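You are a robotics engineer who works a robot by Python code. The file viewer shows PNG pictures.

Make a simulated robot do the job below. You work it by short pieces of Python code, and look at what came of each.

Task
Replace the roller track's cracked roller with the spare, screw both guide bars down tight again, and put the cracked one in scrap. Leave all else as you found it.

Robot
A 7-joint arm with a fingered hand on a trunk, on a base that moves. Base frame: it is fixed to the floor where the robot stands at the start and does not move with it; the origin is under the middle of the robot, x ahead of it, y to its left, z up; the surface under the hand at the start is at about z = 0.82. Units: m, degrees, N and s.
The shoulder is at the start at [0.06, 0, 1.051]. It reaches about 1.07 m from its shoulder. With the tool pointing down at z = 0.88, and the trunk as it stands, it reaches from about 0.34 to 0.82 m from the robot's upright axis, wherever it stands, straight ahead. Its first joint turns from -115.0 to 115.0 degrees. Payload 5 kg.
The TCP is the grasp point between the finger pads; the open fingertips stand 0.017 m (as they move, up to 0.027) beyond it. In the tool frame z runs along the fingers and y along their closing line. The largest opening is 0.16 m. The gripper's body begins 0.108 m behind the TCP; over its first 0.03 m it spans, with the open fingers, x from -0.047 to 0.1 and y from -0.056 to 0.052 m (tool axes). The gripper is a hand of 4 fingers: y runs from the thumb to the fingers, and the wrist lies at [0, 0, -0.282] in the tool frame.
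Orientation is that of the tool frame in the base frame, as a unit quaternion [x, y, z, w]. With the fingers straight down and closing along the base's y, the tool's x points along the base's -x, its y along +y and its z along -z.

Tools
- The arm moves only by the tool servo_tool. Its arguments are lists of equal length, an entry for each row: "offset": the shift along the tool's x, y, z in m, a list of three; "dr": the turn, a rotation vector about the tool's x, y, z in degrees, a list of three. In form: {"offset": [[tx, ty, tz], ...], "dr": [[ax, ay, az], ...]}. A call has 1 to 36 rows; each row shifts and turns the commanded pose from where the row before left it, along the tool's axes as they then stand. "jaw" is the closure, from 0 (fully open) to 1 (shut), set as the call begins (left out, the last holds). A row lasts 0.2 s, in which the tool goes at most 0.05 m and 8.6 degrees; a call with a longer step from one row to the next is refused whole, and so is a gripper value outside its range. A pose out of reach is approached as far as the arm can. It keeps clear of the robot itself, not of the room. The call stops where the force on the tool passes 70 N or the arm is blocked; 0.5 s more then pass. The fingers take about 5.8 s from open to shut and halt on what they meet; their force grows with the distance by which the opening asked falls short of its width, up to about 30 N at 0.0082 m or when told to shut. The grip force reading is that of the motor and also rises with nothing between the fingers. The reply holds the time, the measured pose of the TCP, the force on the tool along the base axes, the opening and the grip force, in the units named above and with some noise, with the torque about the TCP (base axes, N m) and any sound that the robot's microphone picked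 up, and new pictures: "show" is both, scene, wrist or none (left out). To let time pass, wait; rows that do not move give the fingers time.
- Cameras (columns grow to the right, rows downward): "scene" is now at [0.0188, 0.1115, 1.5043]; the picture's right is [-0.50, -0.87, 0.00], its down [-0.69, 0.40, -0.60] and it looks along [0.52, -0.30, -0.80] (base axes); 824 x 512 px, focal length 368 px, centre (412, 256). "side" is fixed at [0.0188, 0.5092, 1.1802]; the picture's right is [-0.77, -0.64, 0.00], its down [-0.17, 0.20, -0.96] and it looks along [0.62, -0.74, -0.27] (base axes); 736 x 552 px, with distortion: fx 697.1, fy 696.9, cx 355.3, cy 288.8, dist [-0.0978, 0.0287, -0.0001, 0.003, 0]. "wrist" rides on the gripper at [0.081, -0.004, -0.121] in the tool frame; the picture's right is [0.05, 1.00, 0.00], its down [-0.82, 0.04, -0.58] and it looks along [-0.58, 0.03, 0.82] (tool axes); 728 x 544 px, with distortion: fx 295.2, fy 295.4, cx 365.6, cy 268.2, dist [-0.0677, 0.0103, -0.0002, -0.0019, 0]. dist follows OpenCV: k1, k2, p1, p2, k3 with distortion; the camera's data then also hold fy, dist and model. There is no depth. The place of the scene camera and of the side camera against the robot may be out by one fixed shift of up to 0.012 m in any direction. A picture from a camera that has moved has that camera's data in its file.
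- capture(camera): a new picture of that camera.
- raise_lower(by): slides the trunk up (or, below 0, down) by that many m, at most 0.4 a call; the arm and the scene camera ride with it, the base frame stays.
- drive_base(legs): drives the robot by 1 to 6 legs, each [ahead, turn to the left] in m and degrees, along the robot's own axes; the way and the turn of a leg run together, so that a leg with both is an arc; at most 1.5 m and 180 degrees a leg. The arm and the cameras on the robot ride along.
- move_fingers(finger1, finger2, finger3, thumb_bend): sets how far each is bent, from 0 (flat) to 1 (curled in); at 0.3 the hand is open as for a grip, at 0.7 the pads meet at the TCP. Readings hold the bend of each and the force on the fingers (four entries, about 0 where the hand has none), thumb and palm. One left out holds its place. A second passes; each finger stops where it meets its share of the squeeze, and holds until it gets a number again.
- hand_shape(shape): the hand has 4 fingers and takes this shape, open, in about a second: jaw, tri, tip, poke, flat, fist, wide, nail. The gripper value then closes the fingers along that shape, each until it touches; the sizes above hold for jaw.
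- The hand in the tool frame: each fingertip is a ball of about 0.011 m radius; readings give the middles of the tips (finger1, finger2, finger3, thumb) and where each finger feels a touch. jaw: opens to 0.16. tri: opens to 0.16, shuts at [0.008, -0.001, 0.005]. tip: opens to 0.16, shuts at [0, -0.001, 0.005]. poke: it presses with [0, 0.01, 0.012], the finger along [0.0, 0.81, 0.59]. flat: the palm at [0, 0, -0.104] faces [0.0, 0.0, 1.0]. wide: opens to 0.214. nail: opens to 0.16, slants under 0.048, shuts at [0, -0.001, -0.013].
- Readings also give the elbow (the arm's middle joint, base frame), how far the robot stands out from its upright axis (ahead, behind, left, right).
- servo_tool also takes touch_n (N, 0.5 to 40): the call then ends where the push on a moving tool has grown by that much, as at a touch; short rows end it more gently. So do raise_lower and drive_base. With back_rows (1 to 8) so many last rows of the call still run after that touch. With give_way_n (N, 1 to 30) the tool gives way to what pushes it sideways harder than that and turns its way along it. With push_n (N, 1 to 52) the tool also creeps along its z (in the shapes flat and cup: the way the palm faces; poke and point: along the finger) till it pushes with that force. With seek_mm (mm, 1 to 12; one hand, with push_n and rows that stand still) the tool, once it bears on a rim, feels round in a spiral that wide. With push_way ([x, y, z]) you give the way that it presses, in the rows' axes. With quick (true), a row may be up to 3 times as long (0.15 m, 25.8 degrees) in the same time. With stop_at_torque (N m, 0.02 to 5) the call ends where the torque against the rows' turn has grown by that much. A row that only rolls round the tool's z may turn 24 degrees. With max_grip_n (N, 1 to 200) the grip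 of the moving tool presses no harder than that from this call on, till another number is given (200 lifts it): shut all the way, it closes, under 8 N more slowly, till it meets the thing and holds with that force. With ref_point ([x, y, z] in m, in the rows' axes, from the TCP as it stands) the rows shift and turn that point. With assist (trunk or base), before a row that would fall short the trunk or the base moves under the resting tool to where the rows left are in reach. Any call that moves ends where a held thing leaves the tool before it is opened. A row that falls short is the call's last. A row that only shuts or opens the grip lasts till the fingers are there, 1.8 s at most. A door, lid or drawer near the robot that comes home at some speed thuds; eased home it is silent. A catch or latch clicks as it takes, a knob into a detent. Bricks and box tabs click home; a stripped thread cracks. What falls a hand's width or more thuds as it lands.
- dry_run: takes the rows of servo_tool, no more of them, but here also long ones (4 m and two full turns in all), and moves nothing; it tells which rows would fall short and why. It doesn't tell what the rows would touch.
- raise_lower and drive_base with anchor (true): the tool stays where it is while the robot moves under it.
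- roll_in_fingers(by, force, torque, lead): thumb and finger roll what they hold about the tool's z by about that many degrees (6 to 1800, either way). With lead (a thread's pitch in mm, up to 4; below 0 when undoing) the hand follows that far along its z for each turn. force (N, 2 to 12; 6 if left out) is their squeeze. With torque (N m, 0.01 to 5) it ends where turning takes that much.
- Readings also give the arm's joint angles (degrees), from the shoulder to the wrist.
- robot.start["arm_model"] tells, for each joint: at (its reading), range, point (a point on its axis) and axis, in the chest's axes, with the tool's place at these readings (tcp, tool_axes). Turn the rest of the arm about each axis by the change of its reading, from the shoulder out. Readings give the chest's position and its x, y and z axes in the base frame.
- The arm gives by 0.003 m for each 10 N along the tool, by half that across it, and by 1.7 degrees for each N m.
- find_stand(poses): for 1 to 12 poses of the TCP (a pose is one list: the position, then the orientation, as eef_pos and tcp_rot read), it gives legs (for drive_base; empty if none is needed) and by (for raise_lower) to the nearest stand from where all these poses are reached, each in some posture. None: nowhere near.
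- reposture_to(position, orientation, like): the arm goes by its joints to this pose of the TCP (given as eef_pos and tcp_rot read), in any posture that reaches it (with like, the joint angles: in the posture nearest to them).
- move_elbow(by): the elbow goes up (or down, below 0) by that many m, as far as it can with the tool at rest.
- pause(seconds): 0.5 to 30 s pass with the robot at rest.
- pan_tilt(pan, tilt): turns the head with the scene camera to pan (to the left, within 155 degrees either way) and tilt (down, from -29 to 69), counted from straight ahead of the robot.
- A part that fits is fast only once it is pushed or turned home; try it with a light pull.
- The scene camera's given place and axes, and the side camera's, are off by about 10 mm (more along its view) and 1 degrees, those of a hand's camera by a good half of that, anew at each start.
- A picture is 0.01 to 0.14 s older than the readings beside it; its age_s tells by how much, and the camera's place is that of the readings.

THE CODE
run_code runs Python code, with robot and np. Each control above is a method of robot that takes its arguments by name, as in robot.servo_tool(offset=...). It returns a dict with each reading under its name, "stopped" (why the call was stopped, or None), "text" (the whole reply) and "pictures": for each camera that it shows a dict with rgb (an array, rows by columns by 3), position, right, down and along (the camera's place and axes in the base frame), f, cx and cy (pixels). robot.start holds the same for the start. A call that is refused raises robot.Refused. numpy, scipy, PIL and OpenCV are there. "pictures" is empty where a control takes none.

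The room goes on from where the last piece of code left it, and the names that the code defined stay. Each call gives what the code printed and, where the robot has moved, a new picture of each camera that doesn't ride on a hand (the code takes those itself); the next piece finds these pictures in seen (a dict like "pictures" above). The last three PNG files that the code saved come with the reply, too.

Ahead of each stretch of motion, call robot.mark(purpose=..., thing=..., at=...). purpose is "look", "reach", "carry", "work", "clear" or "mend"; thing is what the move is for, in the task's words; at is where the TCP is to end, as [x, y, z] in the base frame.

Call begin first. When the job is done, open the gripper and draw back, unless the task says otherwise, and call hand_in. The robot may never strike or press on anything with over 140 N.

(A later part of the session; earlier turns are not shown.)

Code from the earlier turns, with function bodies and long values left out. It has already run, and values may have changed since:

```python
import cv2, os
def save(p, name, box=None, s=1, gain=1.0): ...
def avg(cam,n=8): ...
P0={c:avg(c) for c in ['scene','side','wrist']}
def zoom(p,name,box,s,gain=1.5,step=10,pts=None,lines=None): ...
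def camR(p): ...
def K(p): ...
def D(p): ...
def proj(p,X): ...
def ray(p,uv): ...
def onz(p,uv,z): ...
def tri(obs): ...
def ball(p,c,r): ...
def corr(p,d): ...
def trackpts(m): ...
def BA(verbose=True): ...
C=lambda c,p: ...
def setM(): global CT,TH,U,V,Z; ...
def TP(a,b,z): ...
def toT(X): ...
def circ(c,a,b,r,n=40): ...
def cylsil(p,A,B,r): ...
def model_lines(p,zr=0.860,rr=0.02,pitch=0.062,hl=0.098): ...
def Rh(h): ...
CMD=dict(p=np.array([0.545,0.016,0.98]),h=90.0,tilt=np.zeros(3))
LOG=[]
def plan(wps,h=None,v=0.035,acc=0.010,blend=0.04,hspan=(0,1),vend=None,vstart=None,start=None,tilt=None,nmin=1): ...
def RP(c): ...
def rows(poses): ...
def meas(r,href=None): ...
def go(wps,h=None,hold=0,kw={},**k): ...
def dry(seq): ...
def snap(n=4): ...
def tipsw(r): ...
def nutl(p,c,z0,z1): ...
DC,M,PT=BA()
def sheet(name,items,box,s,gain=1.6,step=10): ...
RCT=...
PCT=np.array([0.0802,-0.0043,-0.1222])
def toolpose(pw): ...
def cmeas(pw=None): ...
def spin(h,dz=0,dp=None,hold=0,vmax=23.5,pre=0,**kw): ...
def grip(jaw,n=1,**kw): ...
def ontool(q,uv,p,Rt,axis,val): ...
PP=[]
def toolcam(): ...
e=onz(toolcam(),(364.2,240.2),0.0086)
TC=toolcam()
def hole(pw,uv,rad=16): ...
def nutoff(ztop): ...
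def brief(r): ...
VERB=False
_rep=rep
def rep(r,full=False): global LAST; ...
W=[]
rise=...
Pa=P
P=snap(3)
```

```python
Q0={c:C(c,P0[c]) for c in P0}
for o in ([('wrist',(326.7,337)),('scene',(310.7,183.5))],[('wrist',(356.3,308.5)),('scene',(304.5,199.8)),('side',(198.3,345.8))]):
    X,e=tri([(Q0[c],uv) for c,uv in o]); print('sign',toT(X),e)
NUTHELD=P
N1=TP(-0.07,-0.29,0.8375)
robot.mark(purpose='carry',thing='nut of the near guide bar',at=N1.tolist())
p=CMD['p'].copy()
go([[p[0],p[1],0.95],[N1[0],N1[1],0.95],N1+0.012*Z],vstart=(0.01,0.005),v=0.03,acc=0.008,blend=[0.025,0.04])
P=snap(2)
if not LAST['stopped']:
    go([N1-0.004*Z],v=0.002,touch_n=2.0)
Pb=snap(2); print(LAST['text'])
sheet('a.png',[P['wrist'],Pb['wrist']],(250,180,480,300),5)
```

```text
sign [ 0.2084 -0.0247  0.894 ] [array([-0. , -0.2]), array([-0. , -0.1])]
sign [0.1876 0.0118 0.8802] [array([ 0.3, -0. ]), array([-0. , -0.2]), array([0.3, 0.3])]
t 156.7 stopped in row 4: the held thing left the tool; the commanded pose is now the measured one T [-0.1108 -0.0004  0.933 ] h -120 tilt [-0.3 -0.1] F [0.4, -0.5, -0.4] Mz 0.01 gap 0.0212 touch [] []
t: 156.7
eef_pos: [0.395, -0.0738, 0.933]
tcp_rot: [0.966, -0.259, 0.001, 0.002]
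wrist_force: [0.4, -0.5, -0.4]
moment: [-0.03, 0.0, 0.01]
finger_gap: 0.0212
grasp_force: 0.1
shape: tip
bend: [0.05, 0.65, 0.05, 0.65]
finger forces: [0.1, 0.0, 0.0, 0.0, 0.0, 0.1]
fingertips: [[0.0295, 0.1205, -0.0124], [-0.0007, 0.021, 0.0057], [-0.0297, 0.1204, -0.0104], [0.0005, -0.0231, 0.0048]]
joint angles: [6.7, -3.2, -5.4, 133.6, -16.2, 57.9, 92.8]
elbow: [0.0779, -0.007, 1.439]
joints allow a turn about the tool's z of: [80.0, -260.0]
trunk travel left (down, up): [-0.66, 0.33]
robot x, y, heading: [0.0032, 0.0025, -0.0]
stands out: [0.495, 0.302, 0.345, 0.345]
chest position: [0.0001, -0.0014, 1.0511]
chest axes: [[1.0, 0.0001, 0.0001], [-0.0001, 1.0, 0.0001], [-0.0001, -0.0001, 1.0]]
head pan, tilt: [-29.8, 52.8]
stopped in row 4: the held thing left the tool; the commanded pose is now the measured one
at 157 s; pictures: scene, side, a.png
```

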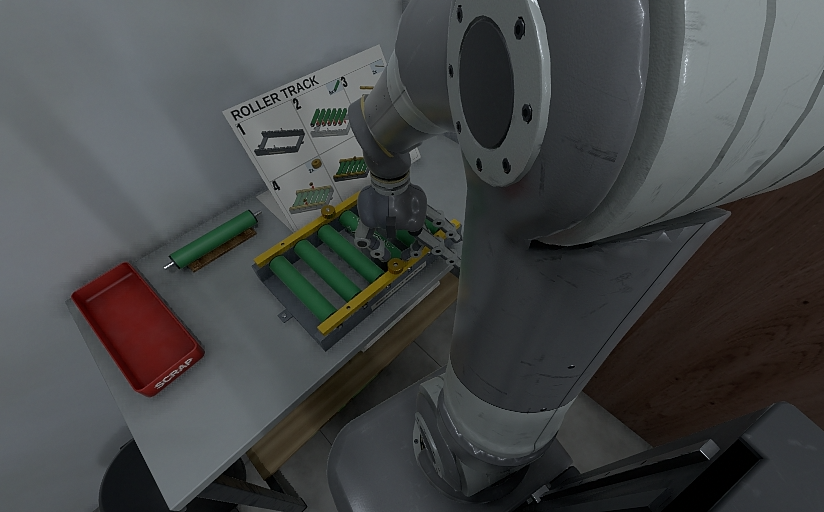

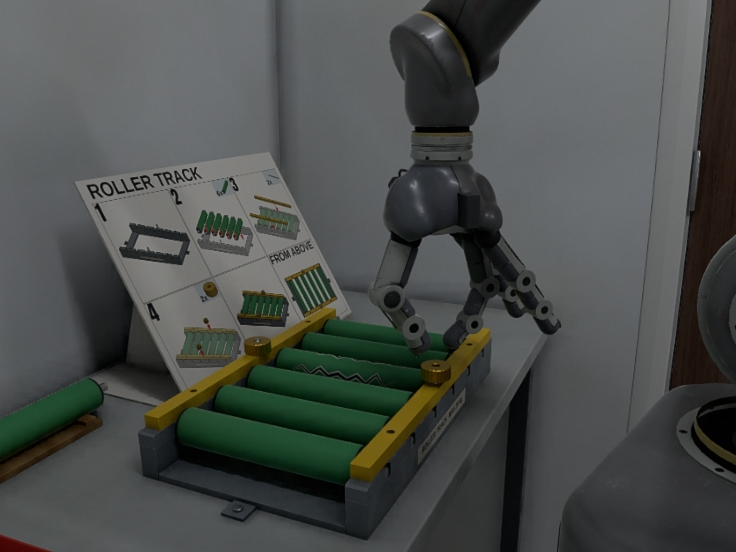

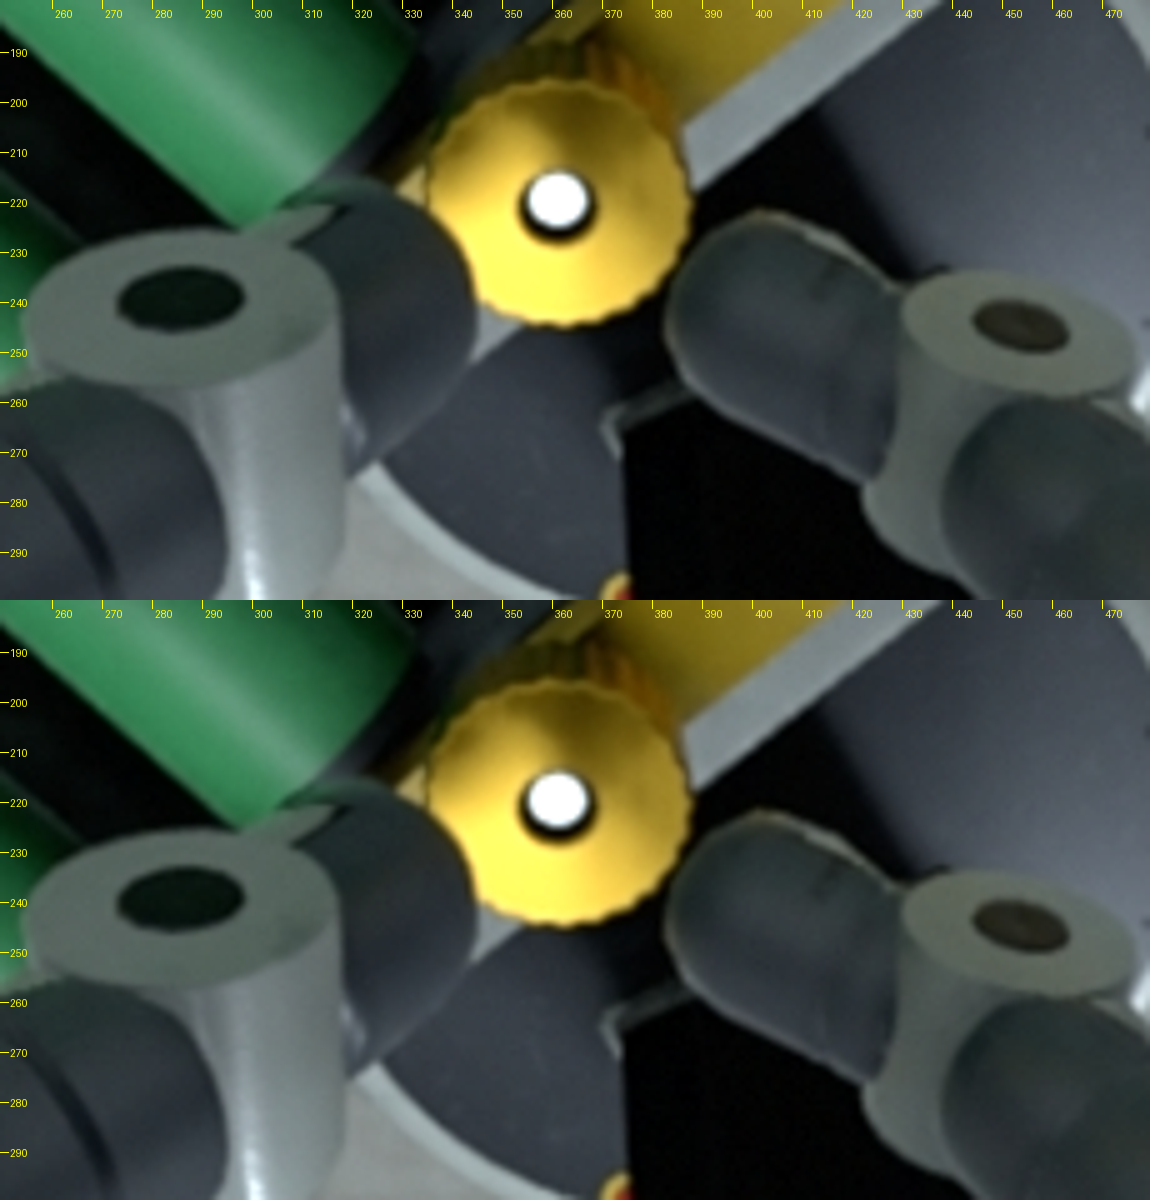

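```python
P=snap(4)
sheet('a.png',[Pa['side'],NUTHELD['side'],P['side']],(410,345,460,395),9)
print([ (l['t'],l['grasp_force'],l['finger forces'],l['finger_gap']) for l in LOG[-4:]])
```

```text
[(148.5, 10.3, [0.0, 9.3, 0.0, 0.1, 7.4, 0.0], 0.0283), (153.0, 0.1, [0.1, 0.0, 0.0, 0.0, 0.0, 0.0], 0.0411), (155.6, 10.3, [0.1, 7.9, 0.1, 0.0, 8.0, 0.0], 0.029), (156.7, 0.1, [0.1, 0.0, 0.0, 0.0, 0.0, 0.1], 0.0212)]
at 157 s; pictures: a.png
```

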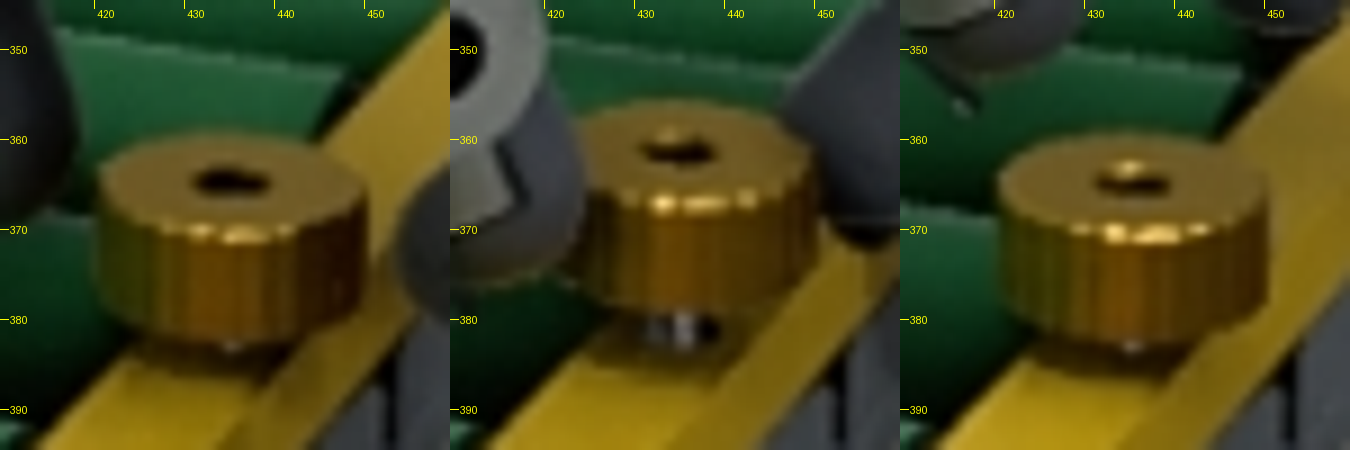

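```python
robot.mark(purpose='mend',thing='nut of the near guide bar',at=TP(-M[4],0,0.902).tolist())
CMD.update(meas(LAST))
poses=plan([TP(-M[4],0.0005,0.902)],-120,tilt=[0,0,0],v=0.006,acc=0.002); o,d=rows(poses)
r=rep(robot.servo_tool(offset=[[0,0,0]]*1+o,dr=[[0,0,0]]*1+d,jaw=0.72)); CMD.update(poses[-1])
w,pw=nutoff(0.9003)
zoom(pw,'a.png',(300,195,430,285),6)
```

```text
t 159.4 None T [-0.1103  0.0002  0.9015] h -120 tilt [-0.1 -0.1] F [-1.1, 0.2, 0.7] Mz 0.0 gap 0.0444 touch [] []
   hole [362.6 247.2] area 194 zt 0.0023 world off mm [0.1 0.9 0. ]
at 159 s; pictures: scene, side, a.png
```

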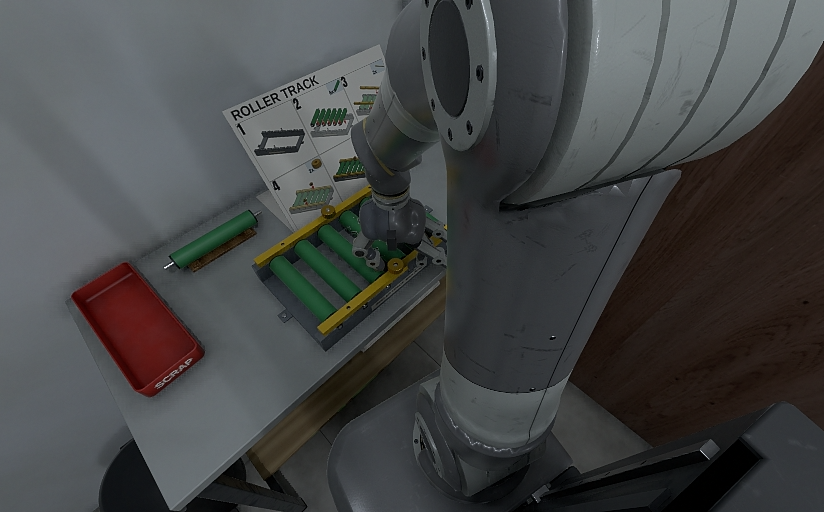

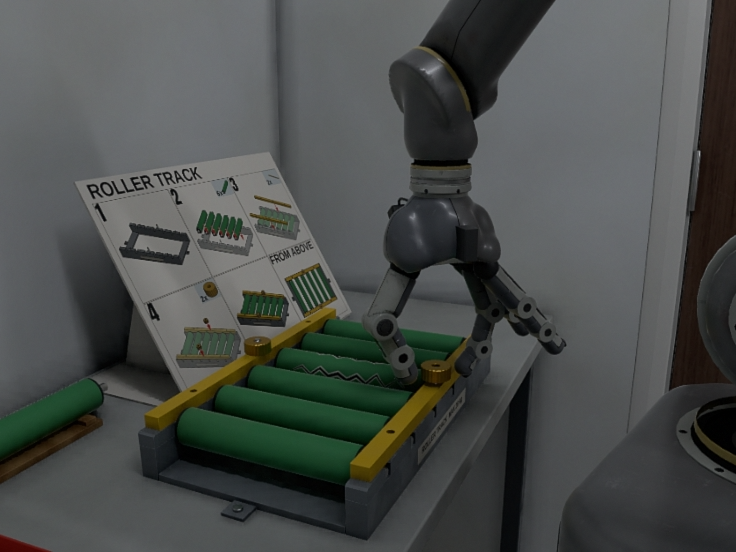

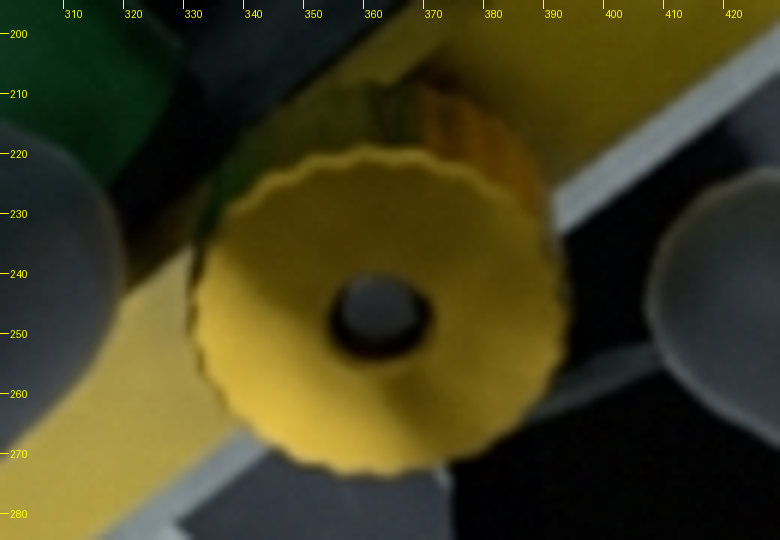

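```python
VERB=True
grip(0.86,max_grip_n=15)
PP=[snap(2)]
go([CMD['p']+0.005*Z+[0,0.0004,0]],-112,v=0.0015,touch_n=4)
PP.append(snap(2))
if not LAST['stopped'] and np.linalg.norm(LAST['wrist_force'])<2.5:
    go([CMD['p']+0.007*Z],-100,v=0.0015,touch_n=4)
    PP.append(snap(2))
sheet('a.png',[P['side'] for P in PP],(410,335,460,395),9)
sheet('b.png',[P['wrist'] for P in PP],(320,200,410,280),5)
```

```text
t 160.9 stop None pos [ 0.396  -0.0738  0.9014] T [-0.1098 -0.0006  0.9014] h -120.02 tilt [-0.14 -0.08  0.  ] err mm [ 0.6 -1.  -0.6]
  F [0.1, -0.6, 0.7] M [-0.03, 0.04, -0.03] gap 0.028 grip 15.2 ff [0.1, 12.4, 0.0, 0.1, 11.9, 0.1] j [6.7, 0.2, -5.5, 135.6, -13.9, 51.5, 94.5]
  tips [[0.0301, 0.1136, -0.0063], [-0.0009, 0.0217, 0.0058], [-0.0301, 0.1131, -0.0061], [0.0001, -0.0266, 0.0041]]
   {'mean force': [-0.12, 0.15, -0.15], 'touch': [None, [0.0001, 0.0151, 0.0069], None, [0.0009, -0.016, 0.0045]], "joints allow a turn about the tool's z of": [70.0, -260.0]}
t 162.1 stop stopped in row 3: the force on the tool changed by as much as was asked; the commanded pose now lies on the row's line, as far along as the tool got pos [ 0.3952 -0.0722  0.902 ] T [-0.1102  0.0011  0.902 ] h -116.71 tilt [-0.03 -0.11 -0.  ] err mm [0. 0. 0.]
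  F [-1.2, -0.8, -0.6] M [-0.04, 0.0, 0.02] gap 0.0283 grip 14.8 ff [0.0, 13.8, 0.0, 0.0, 12.9, 0.0] j [6.8, 0.1, -5.5, 135.5, -13.6, 51.5, 90.8]
  tips [[0.03, 0.0944, 0.0042], [-0.0009, 0.0217, 0.0058], [-0.029, 0.0949, 0.0033], [0.0, -0.0255, 0.0031]]
   {'touch': [None, [0.0001, 0.0151, 0.0059], None, [-0.0007, -0.0158, 0.0032]], "joints allow a turn about the tool's z of": [80.0, -260.0], 'stopped in row 3': "the force on the tool changed by as much as was asked; the commanded pose now lies on the row's line, as far along as the tool got"}
at 162 s; pictures: scene, side, a.png, b.png
```

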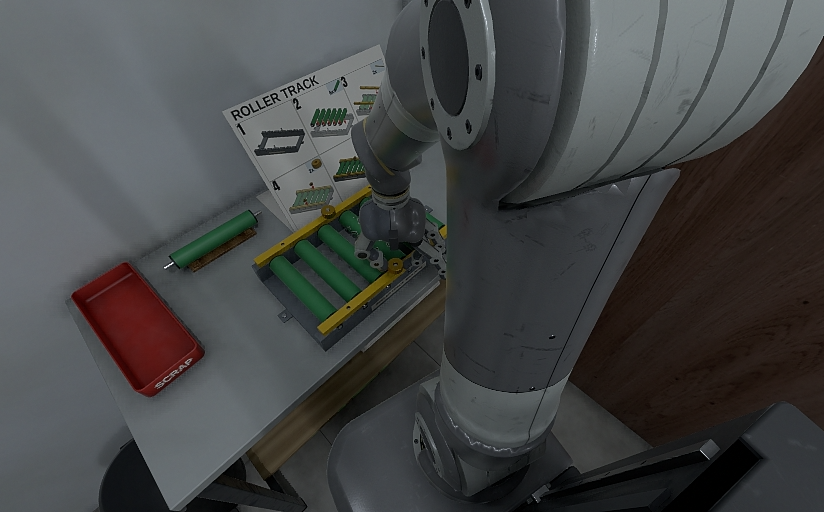

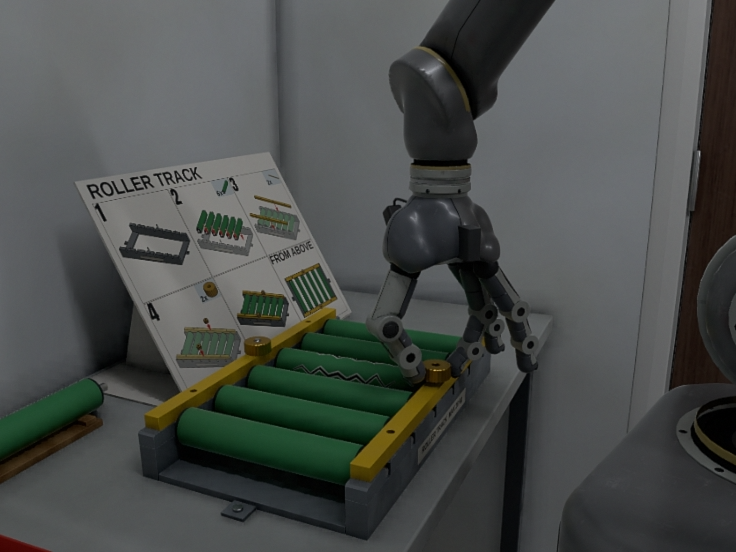

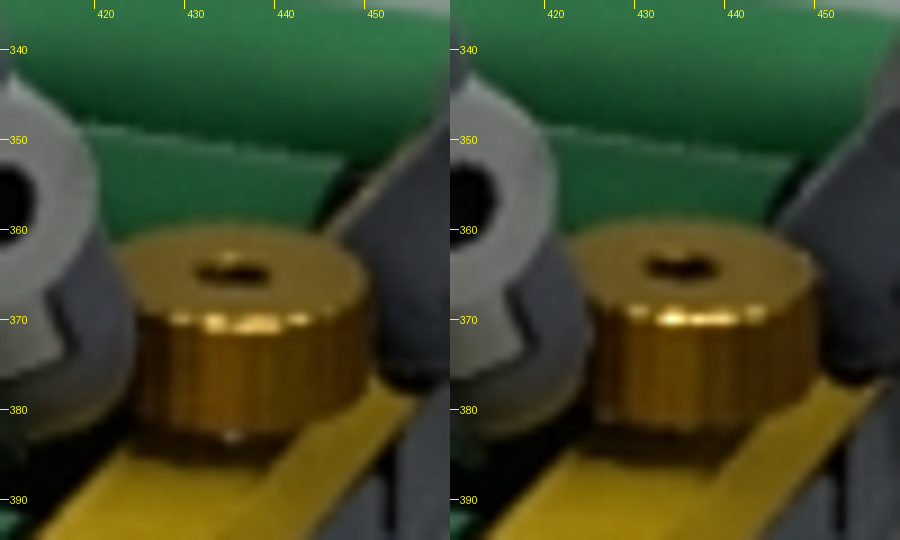

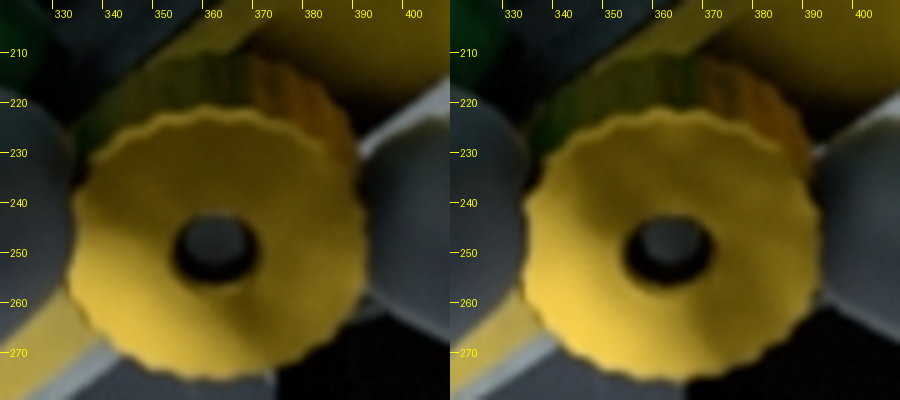

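```python
CMD['h']=-116.7
r=rep(robot.servo_tool(offset=[[0,0,-0.0015]]*9,dr=[[0,0,-2.0]]*9,give_way_n=1.5,touch_n=7))
CMD.update(meas(r))
P=snap(2)
zoom(P['side'],'a.png',(390,325,480,395),9)
zoom(P['wrist'],'b.png',(300,195,430,285),6)
```

```text
t 164.3 stop None pos [ 0.3971 -0.0723  0.9146] T [-0.1084  0.0005  0.9146] h -97.80 tilt [-0.11  0.12 -0.  ] err mm [ 1.9 -0.1 12.6]
  F [0.0, -0.3, -0.3] M [0.01, 0.05, 0.04] gap 0.0283 grip 14.8 ff [0.0, 13.4, 0.0, 0.0, 13.5, 0.1] j [6.6, -1.2, -5.6, 134.5, -14.6, 54.6, 71.3]
  tips [[0.03, 0.0944, 0.0042], [-0.0009, 0.0217, 0.0058], [-0.029, 0.0949, 0.0033], [0.0, -0.0255, 0.0031]]
   {'touch': [None, [0.0, 0.0144, 0.0062], None, [0.0003, -0.0159, 0.0042]], "joints allow a turn about the tool's z of": [100.0, -240.0]}
at 164 s; pictures: scene, side, a.png, b.png
```

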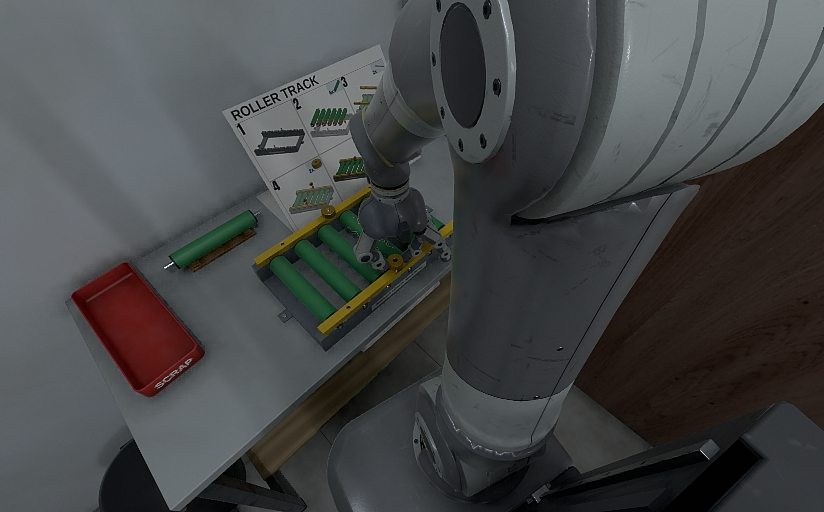

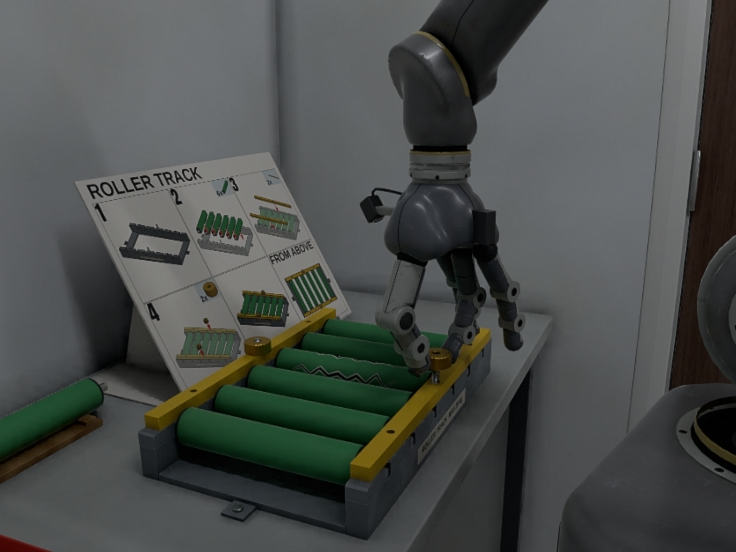

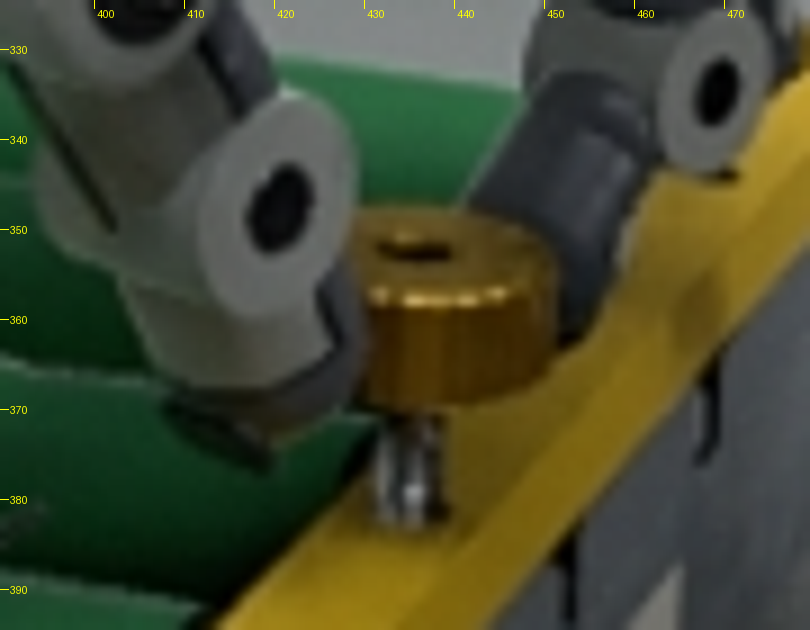

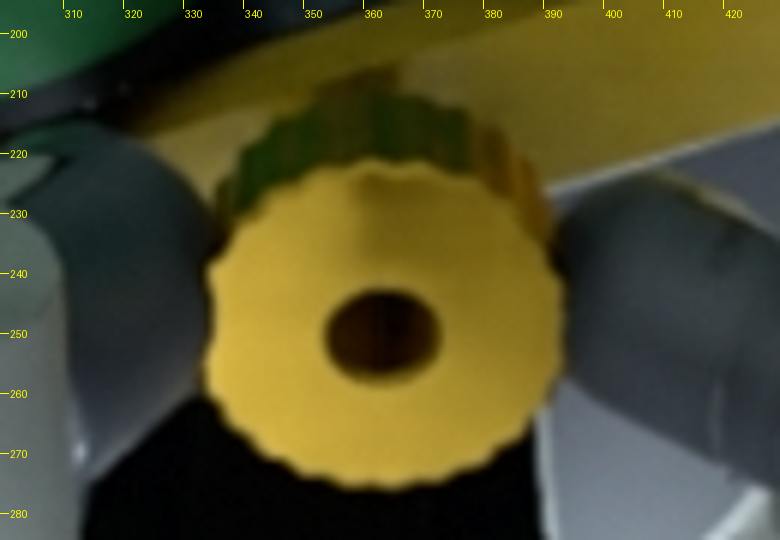

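```python
NUTHELD=P
robot.mark(purpose='carry',thing='nut of the near guide bar',at=N1.tolist())
p=CMD['p'].copy()
go([[p[0],p[1],0.945],[N1[0],N1[1],0.945],N1+0.008*Z],-98,tilt=[0,0,0],v=0.03,acc=0.006,blend=[0.02,0.04])
P=snap(2)
if not LAST['stopped']:
    go([N1-0.004*Z],v=0.0012,touch_n=1.5)
Pb=snap(2)
sheet('a.png',[P['wrist'],Pb['wrist']],(250,180,480,300),5)
```

```text
t 168.4 stop None pos [ 0.5055 -0.3442  0.8469] T [-0.0728 -0.29    0.8469] h -98.26 tilt [-0.02 -0.23 -0.  ] err mm [-2.7 -0.7  1.4]
  F [0.0, -0.3, -1.1] M [-0.01, 0.04, 0.0] gap 0.0283 grip 15.3 ff [0.0, 13.3, 0.0, 0.0, 13.2, 0.1] j [26.4, 33.1, -14.8, 98.7, -4.8, 57.9, 37.0]
  tips [[0.03, 0.0944, 0.0042], [-0.0009, 0.0217, 0.0058], [-0.029, 0.0949, 0.0033], [0.0, -0.0255, 0.0031]]
   {'touch': [None, [0.0004, 0.0148, 0.0051], None, [0.0004, -0.0164, 0.0047]], "joints allow a turn about the tool's z of": [230.0, -240.0]}
t 171.1 stop stopped in row 11: the force on the tool changed by as much as was asked; the commanded pose now lies on the row's line, as far along as the tool got pos [ 0.5073 -0.3432  0.8362] T [-0.0708 -0.2895  0.8362] h -98.26 tilt [ 0.1  -0.24 -0.  ] err mm [0. 0. 0.]
  F [-0.6, 0.4, 1.8] M [0.01, -0.03, 0.02] gap 0.0283 grip 14.8 ff [0.0, 13.8, 0.0, 0.0, 14.6, 0.0] j [26.4, 34.0, -14.6, 98.7, -4.2, 56.8, 37.3]
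  tips [[0.03, 0.0944, 0.0042], [-0.0009, 0.0217, 0.0058], [-0.029, 0.0949, 0.0033], [0.0, -0.0255, 0.0031]]
   {'touch': [None, [-0.0002, 0.014, 0.0052], None, [-0.0004, -0.0171, 0.0049]], "joints allow a turn about the tool's z of": [230.0, -240.0], 'stopped in row 11': "the force on the tool changed by as much as was asked; the commanded pose now lies on the row's line, as far along as the tool got"}
at 171 s; pictures: scene, side, a.png
```

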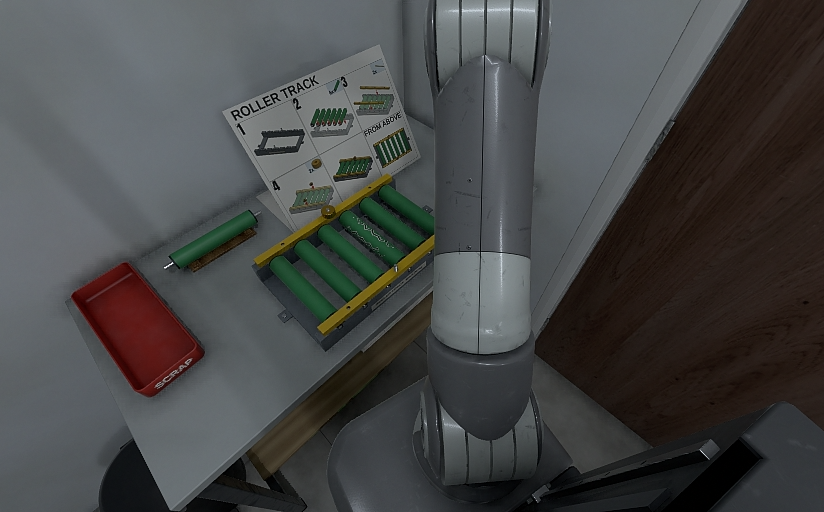

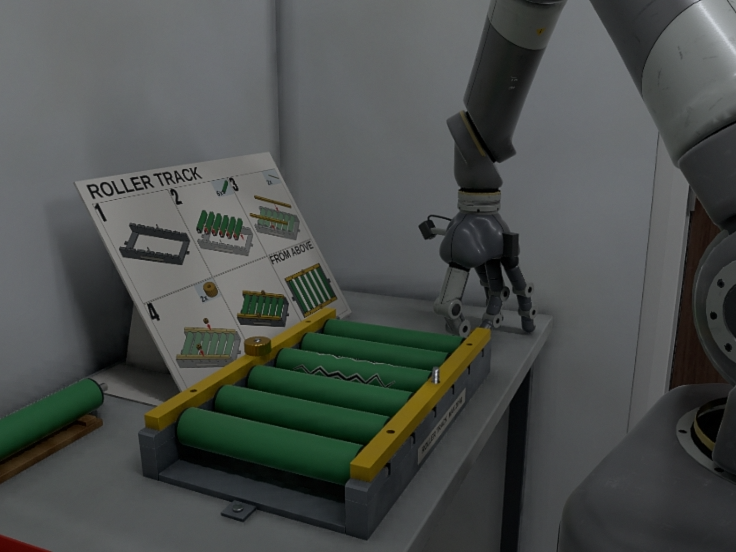

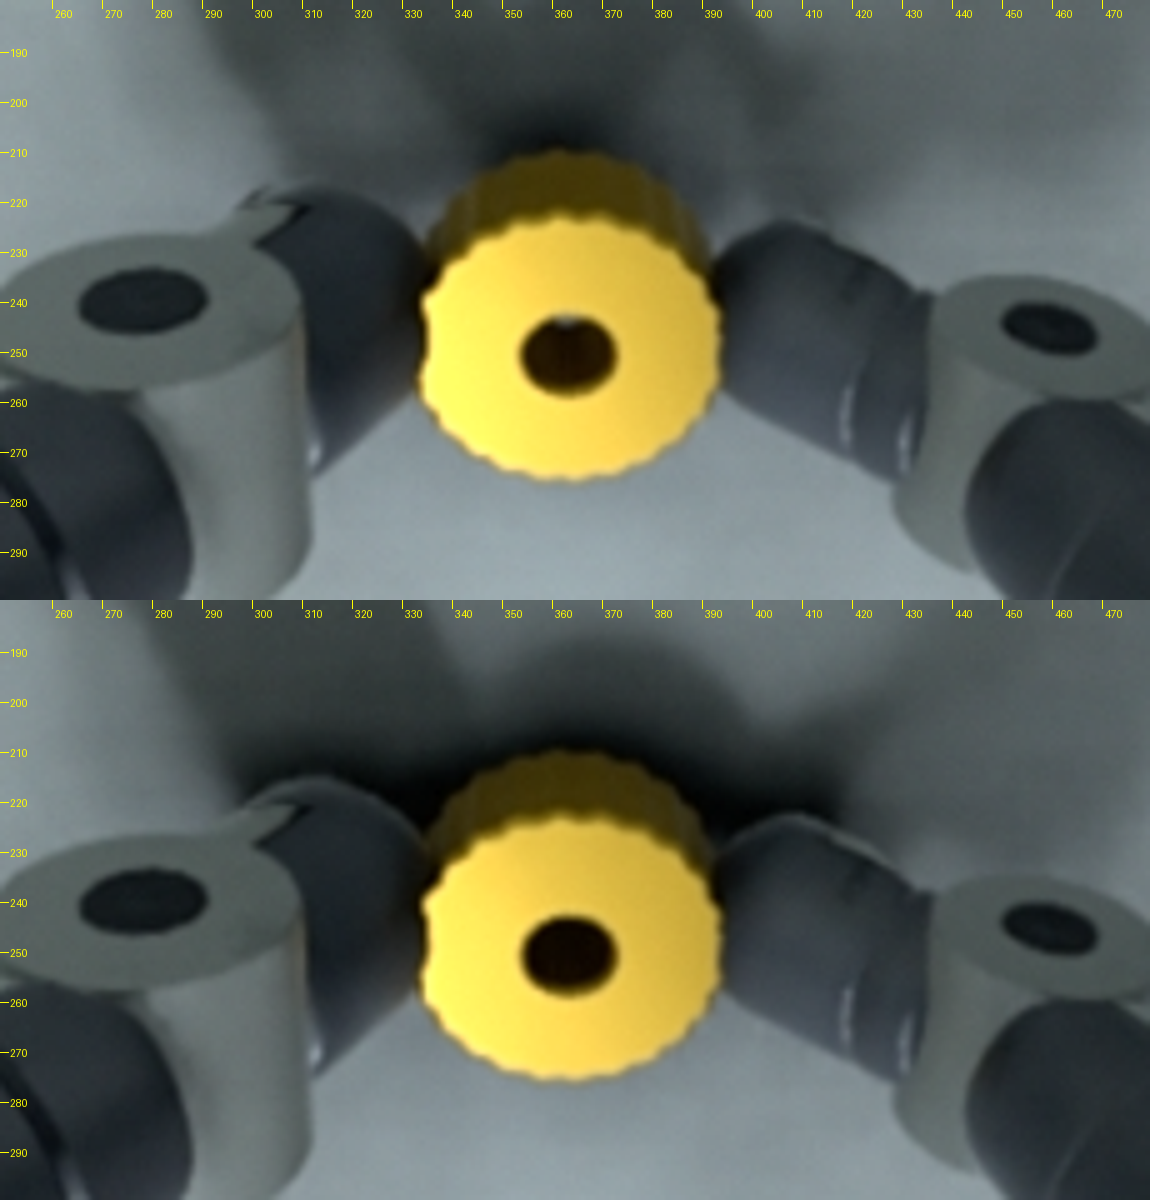

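```python
VERB=False
N1POSE=dict(CMD)
robot.mark(purpose='clear',thing='nut of the near guide bar',at=(N1+0.05*Z).tolist())
grip(0.72)
PN1=snap(2); print(nutoff(0.832)[0]); N1POSE=cmeas(PN1['wrist'])
robot.mark(purpose='reach',thing='nut of the far guide bar',at=TP(M[4],0,0.898).tolist())
p=CMD['p'].copy()
go([[p[0],p[1],0.955],TP(M[4],0,0.955),TP(M[4],0,0.918)],-183,v=0.03,acc=0.007,blend=[0.04,0.025],hspan=(0.1,0.9))
w,pw=nutoff(0.8954); print(LAST['joint angles'],LAST["joints allow a turn about the tool's z of"])
zoom(PN1['wrist'],'a.png',(250,180,480,300),4)
zoom(pw,'b.png',(0,0,728,544),1.8,1.5,40)
```

```text
t 172.6 None T [-0.0709 -0.2896  0.8361] h -98 tilt [-0.  -0.2] F [-0.1, 0.17, 1.22] Mz 0.01 gap 0.0409 touch [[0.0006, 0.0154, 0.0047]] []
   hole [359.1 243.6] area 217 zt 0.0057 world off mm [-0.1  2.6  0. ]
[-0.0001  0.0026  0.    ]
t 177.3 None T [ 0.1109 -0.0012  0.9202] h -183 tilt [-0.  -0.2] F [0.5, -0.3, 0.7] Mz 0.02 gap 0.0444 touch [] []
   hole [365.9 230.6] area 200 zt 0.0247 world off mm [-0.9  3.2  0. ]
[-18.3, 27.0, -26.0, 98.5, -4.8, 67.5, 152.2] [110.0, -360.0]
at 177 s; pictures: scene, side, a.png, b.png
```

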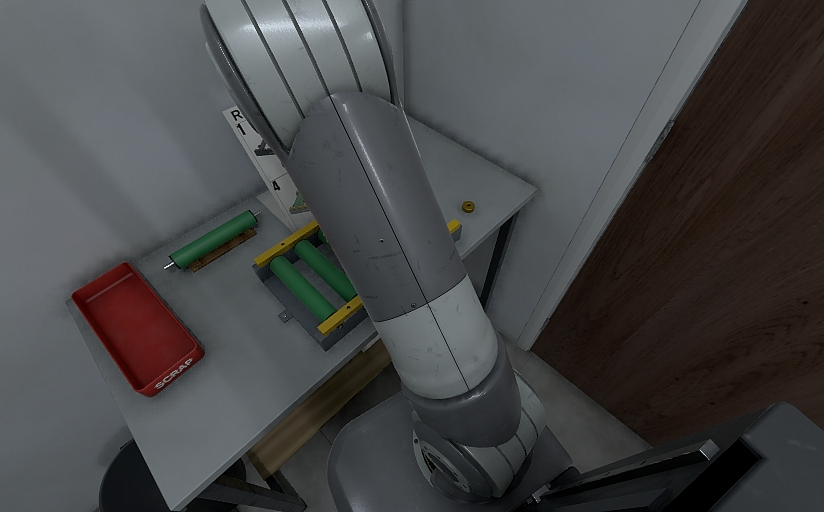

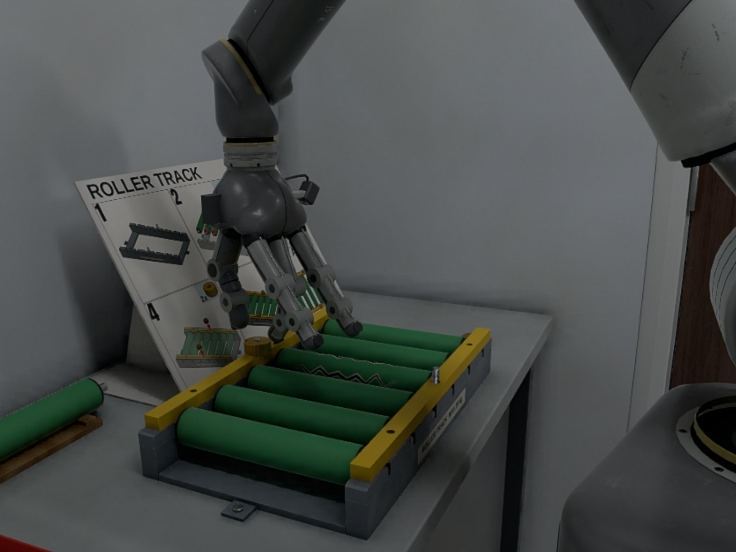

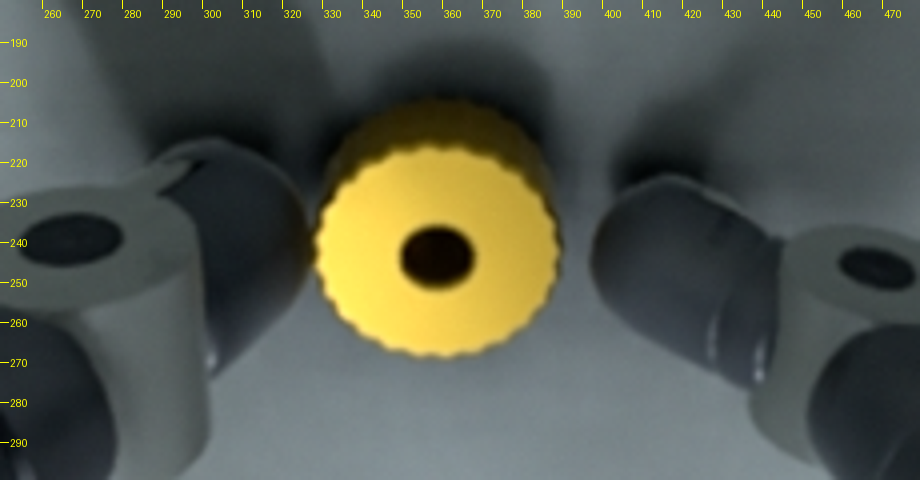

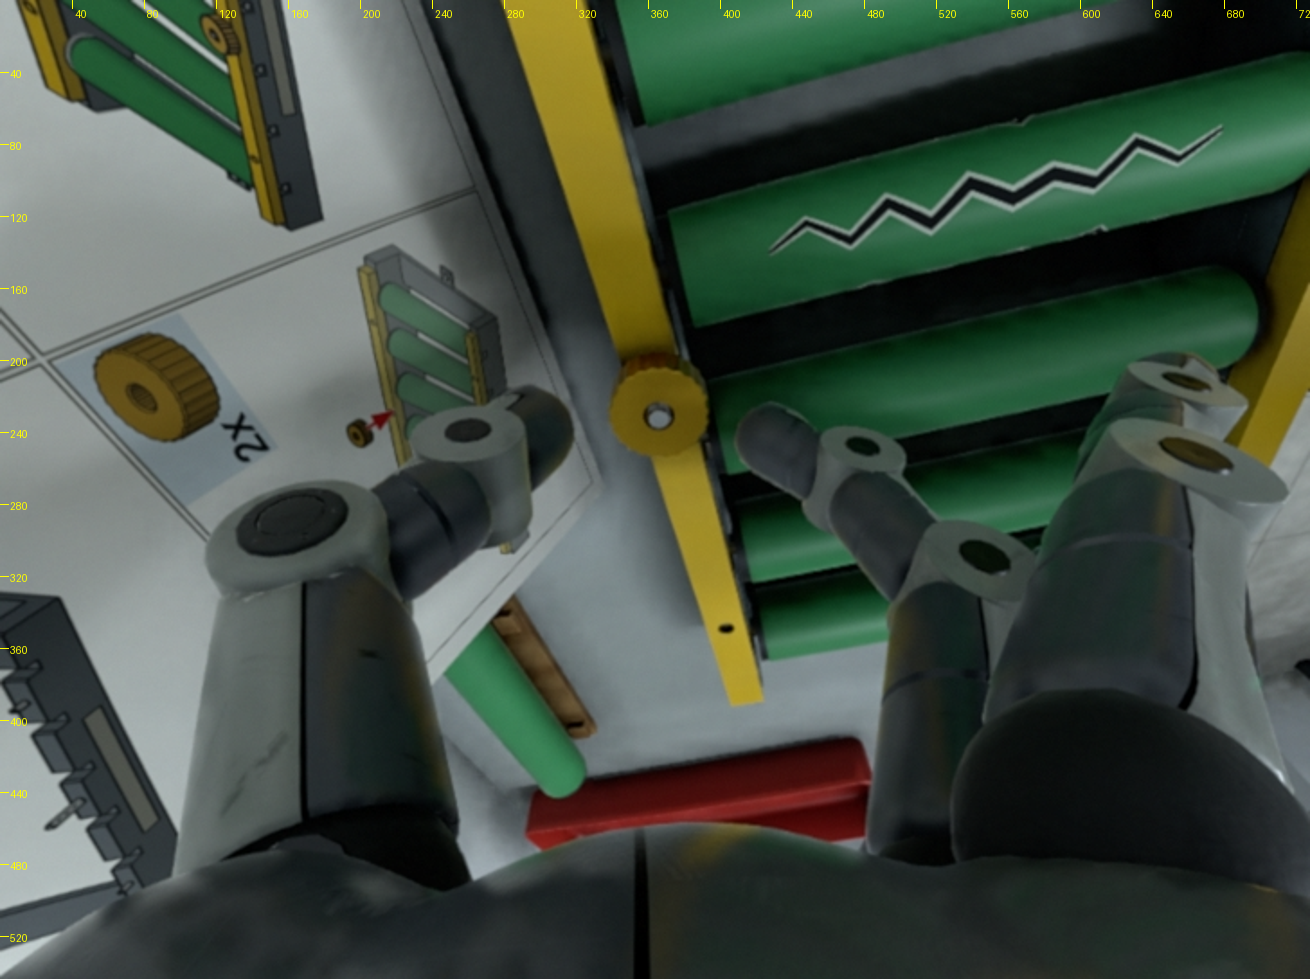

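```python
go([CMD['p']+0.85*w+(0.8978-0.9201)*Z],v=0.008,acc=0.003)
CMD['p'][2]=0.8978
w,pw=nutoff(0.8954)
zoom(pw,'a.png',(250,180,480,300),4)
zoom(avg('side',2),'b.png',(210,300,340,380),8)
```

```text
t 178.8 None T [0.1103 0.0011 0.8977] h -183 tilt [-0.  -0.2] F [0.7, -0.6, -0.1] Mz 0.0 gap 0.0444 touch [] []
   hole [363.3 247.3] area 252 zt 0.0030 world off mm [0.5 0.8 0. ]
at 179 s; pictures: scene, side, a.png, b.png
```

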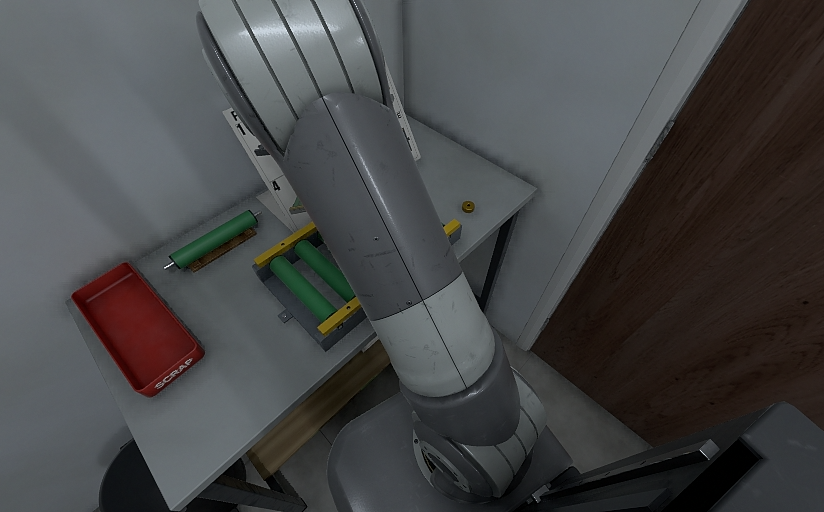

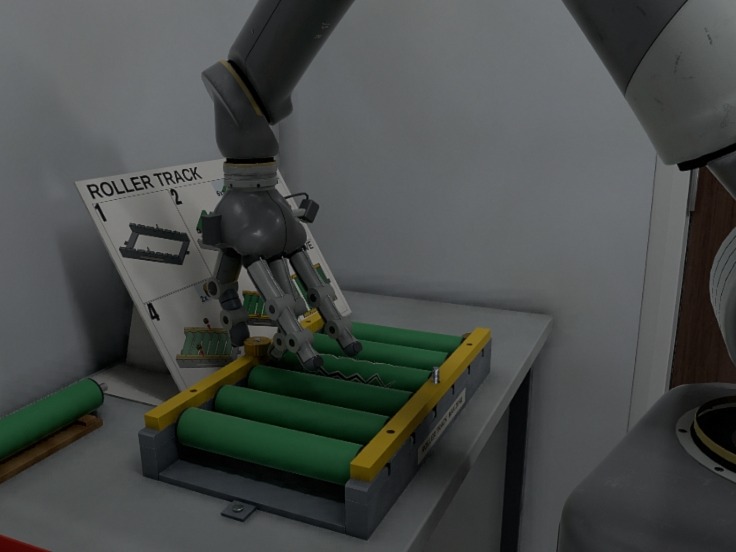

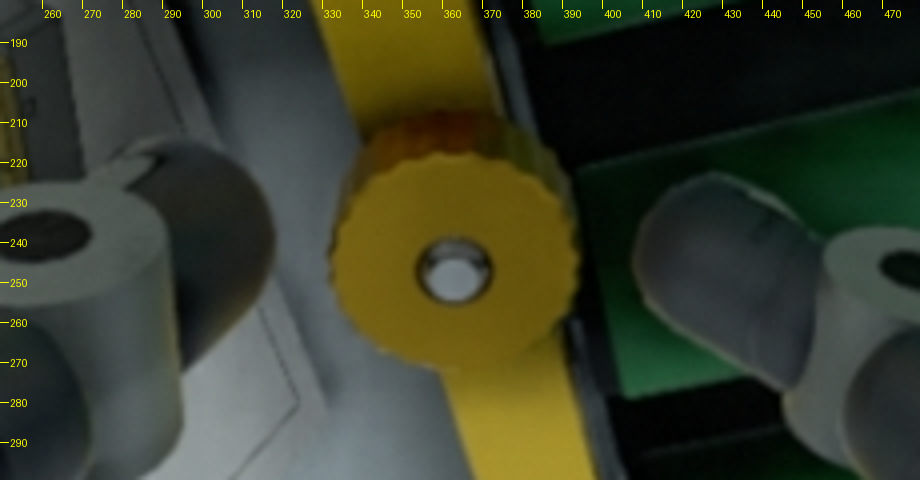

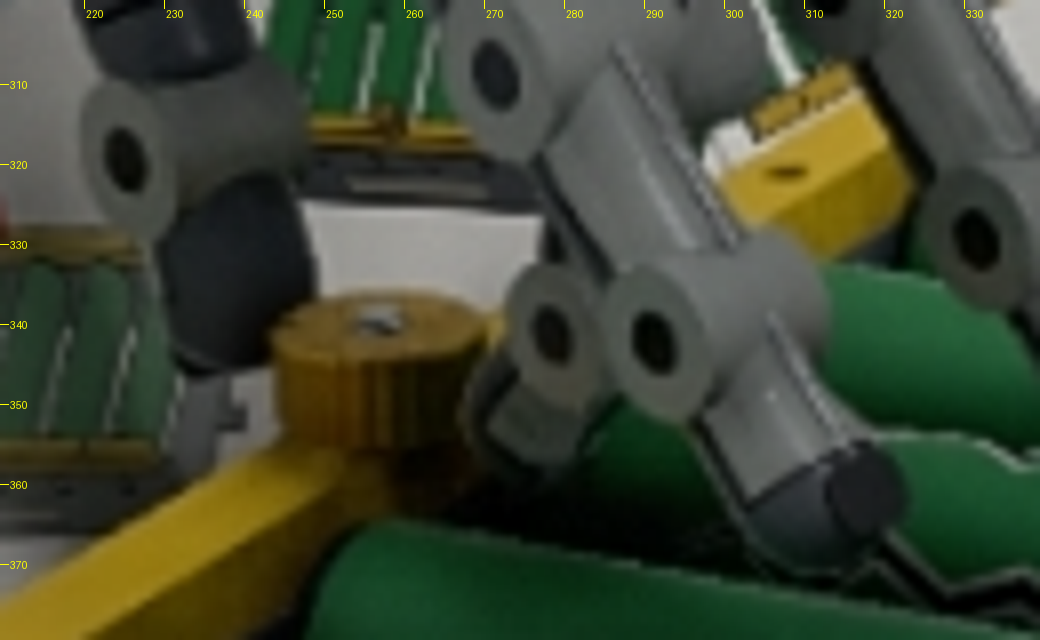

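```python
PFAR0=snap(4)
robot.mark(purpose='work',thing='nut of the far guide bar',at=TP(M[4],0,0.904).tolist())
grip(0.88,max_grip_n=28); print(LAST['finger forces'],LAST['grasp_force'])
W=[avg('wrist',2)]
pk=0
for i in range(12):
    r=rep(robot.servo_tool(offset=[[0,0,0]],dr=[[0,0,-2.5]])); CMD['h']+=2.5
    tq=-r['moment'][2]; pk=max(pk,tq)
    if r['stopped'] or tq>1.2 or (i>1 and tq<0.5*pk) or (i>3 and pk<0.1): break
print(CMD['h'],LAST['finger forces'],LAST['fingertips'])
W.append(avg('wrist',2))
sheet('a.png',W,(300,195,430,285),6)
```

```text
t 180.4 None T [0.1099 0.0009 0.8965] h -183 tilt [0. 0.] F [0.27, 0.09, -0.22] Mz 0.03 gap 0.0279 touch [[0.0, 0.0148, 0.0046], [-0.0001, -0.0161, 0.003]] []
[0.0, 22.6, 0.0, 0.1, 22.5, 0.0] 28.3
t 180.9 None T [0.11   0.0008 0.8967] h -181 tilt [0.  0.2] F [-0.9, 0.6, -4.7] Mz -0.03 gap 0.0279 touch [[-0.0007, 0.0145, 0.0046], [0.0, -0.0166, 0.0027]] []
t 181.5 None T [0.1101 0.0009 0.8967] h -178 tilt [ 0.1 -0.1] F [0.8, -1.1, -3.9] Mz -0.03 gap 0.0275 touch [[-0.0007, 0.0146, 0.0045], [0.0003, -0.0161, 0.0022]] []
t 181.9 None T [0.1102 0.0008 0.8966] h -176 tilt [-0.   0.3] F [-0.3, -0.4, -2.9] Mz -0.03 gap 0.0274 touch [[0.0, 0.0143, 0.0052], [-0.0002, -0.0158, 0.003]] []
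t 182.3 None T [0.1102 0.0008 0.8966] h -174 tilt [-0.   0.3] F [-0.5, -1.1, -2.4] Mz -0.02 gap 0.0274 touch [[-0.0006, 0.0156, 0.0046], [0.0003, -0.0161, 0.0032]] []
t 182.8 None T [0.1103 0.0007 0.8965] h -171 tilt [-0.   0.2] F [-1.0, -1.1, -2.2] Mz -0.01 gap 0.0274 touch [[-0.0001, 0.0153, 0.0051], [0.0001, -0.0158, 0.0026]] []
-170.5 [0.0, 23.9, 0.0, 0.1, 22.1, 0.1] [[0.0292, 0.102, 0.0022], [0.0, 0.0216, 0.005], [-0.0298, 0.1008, 0.0017], [0.0007, -0.025, 0.0026]]
at 183 s; pictures: scene, side, a.png
```

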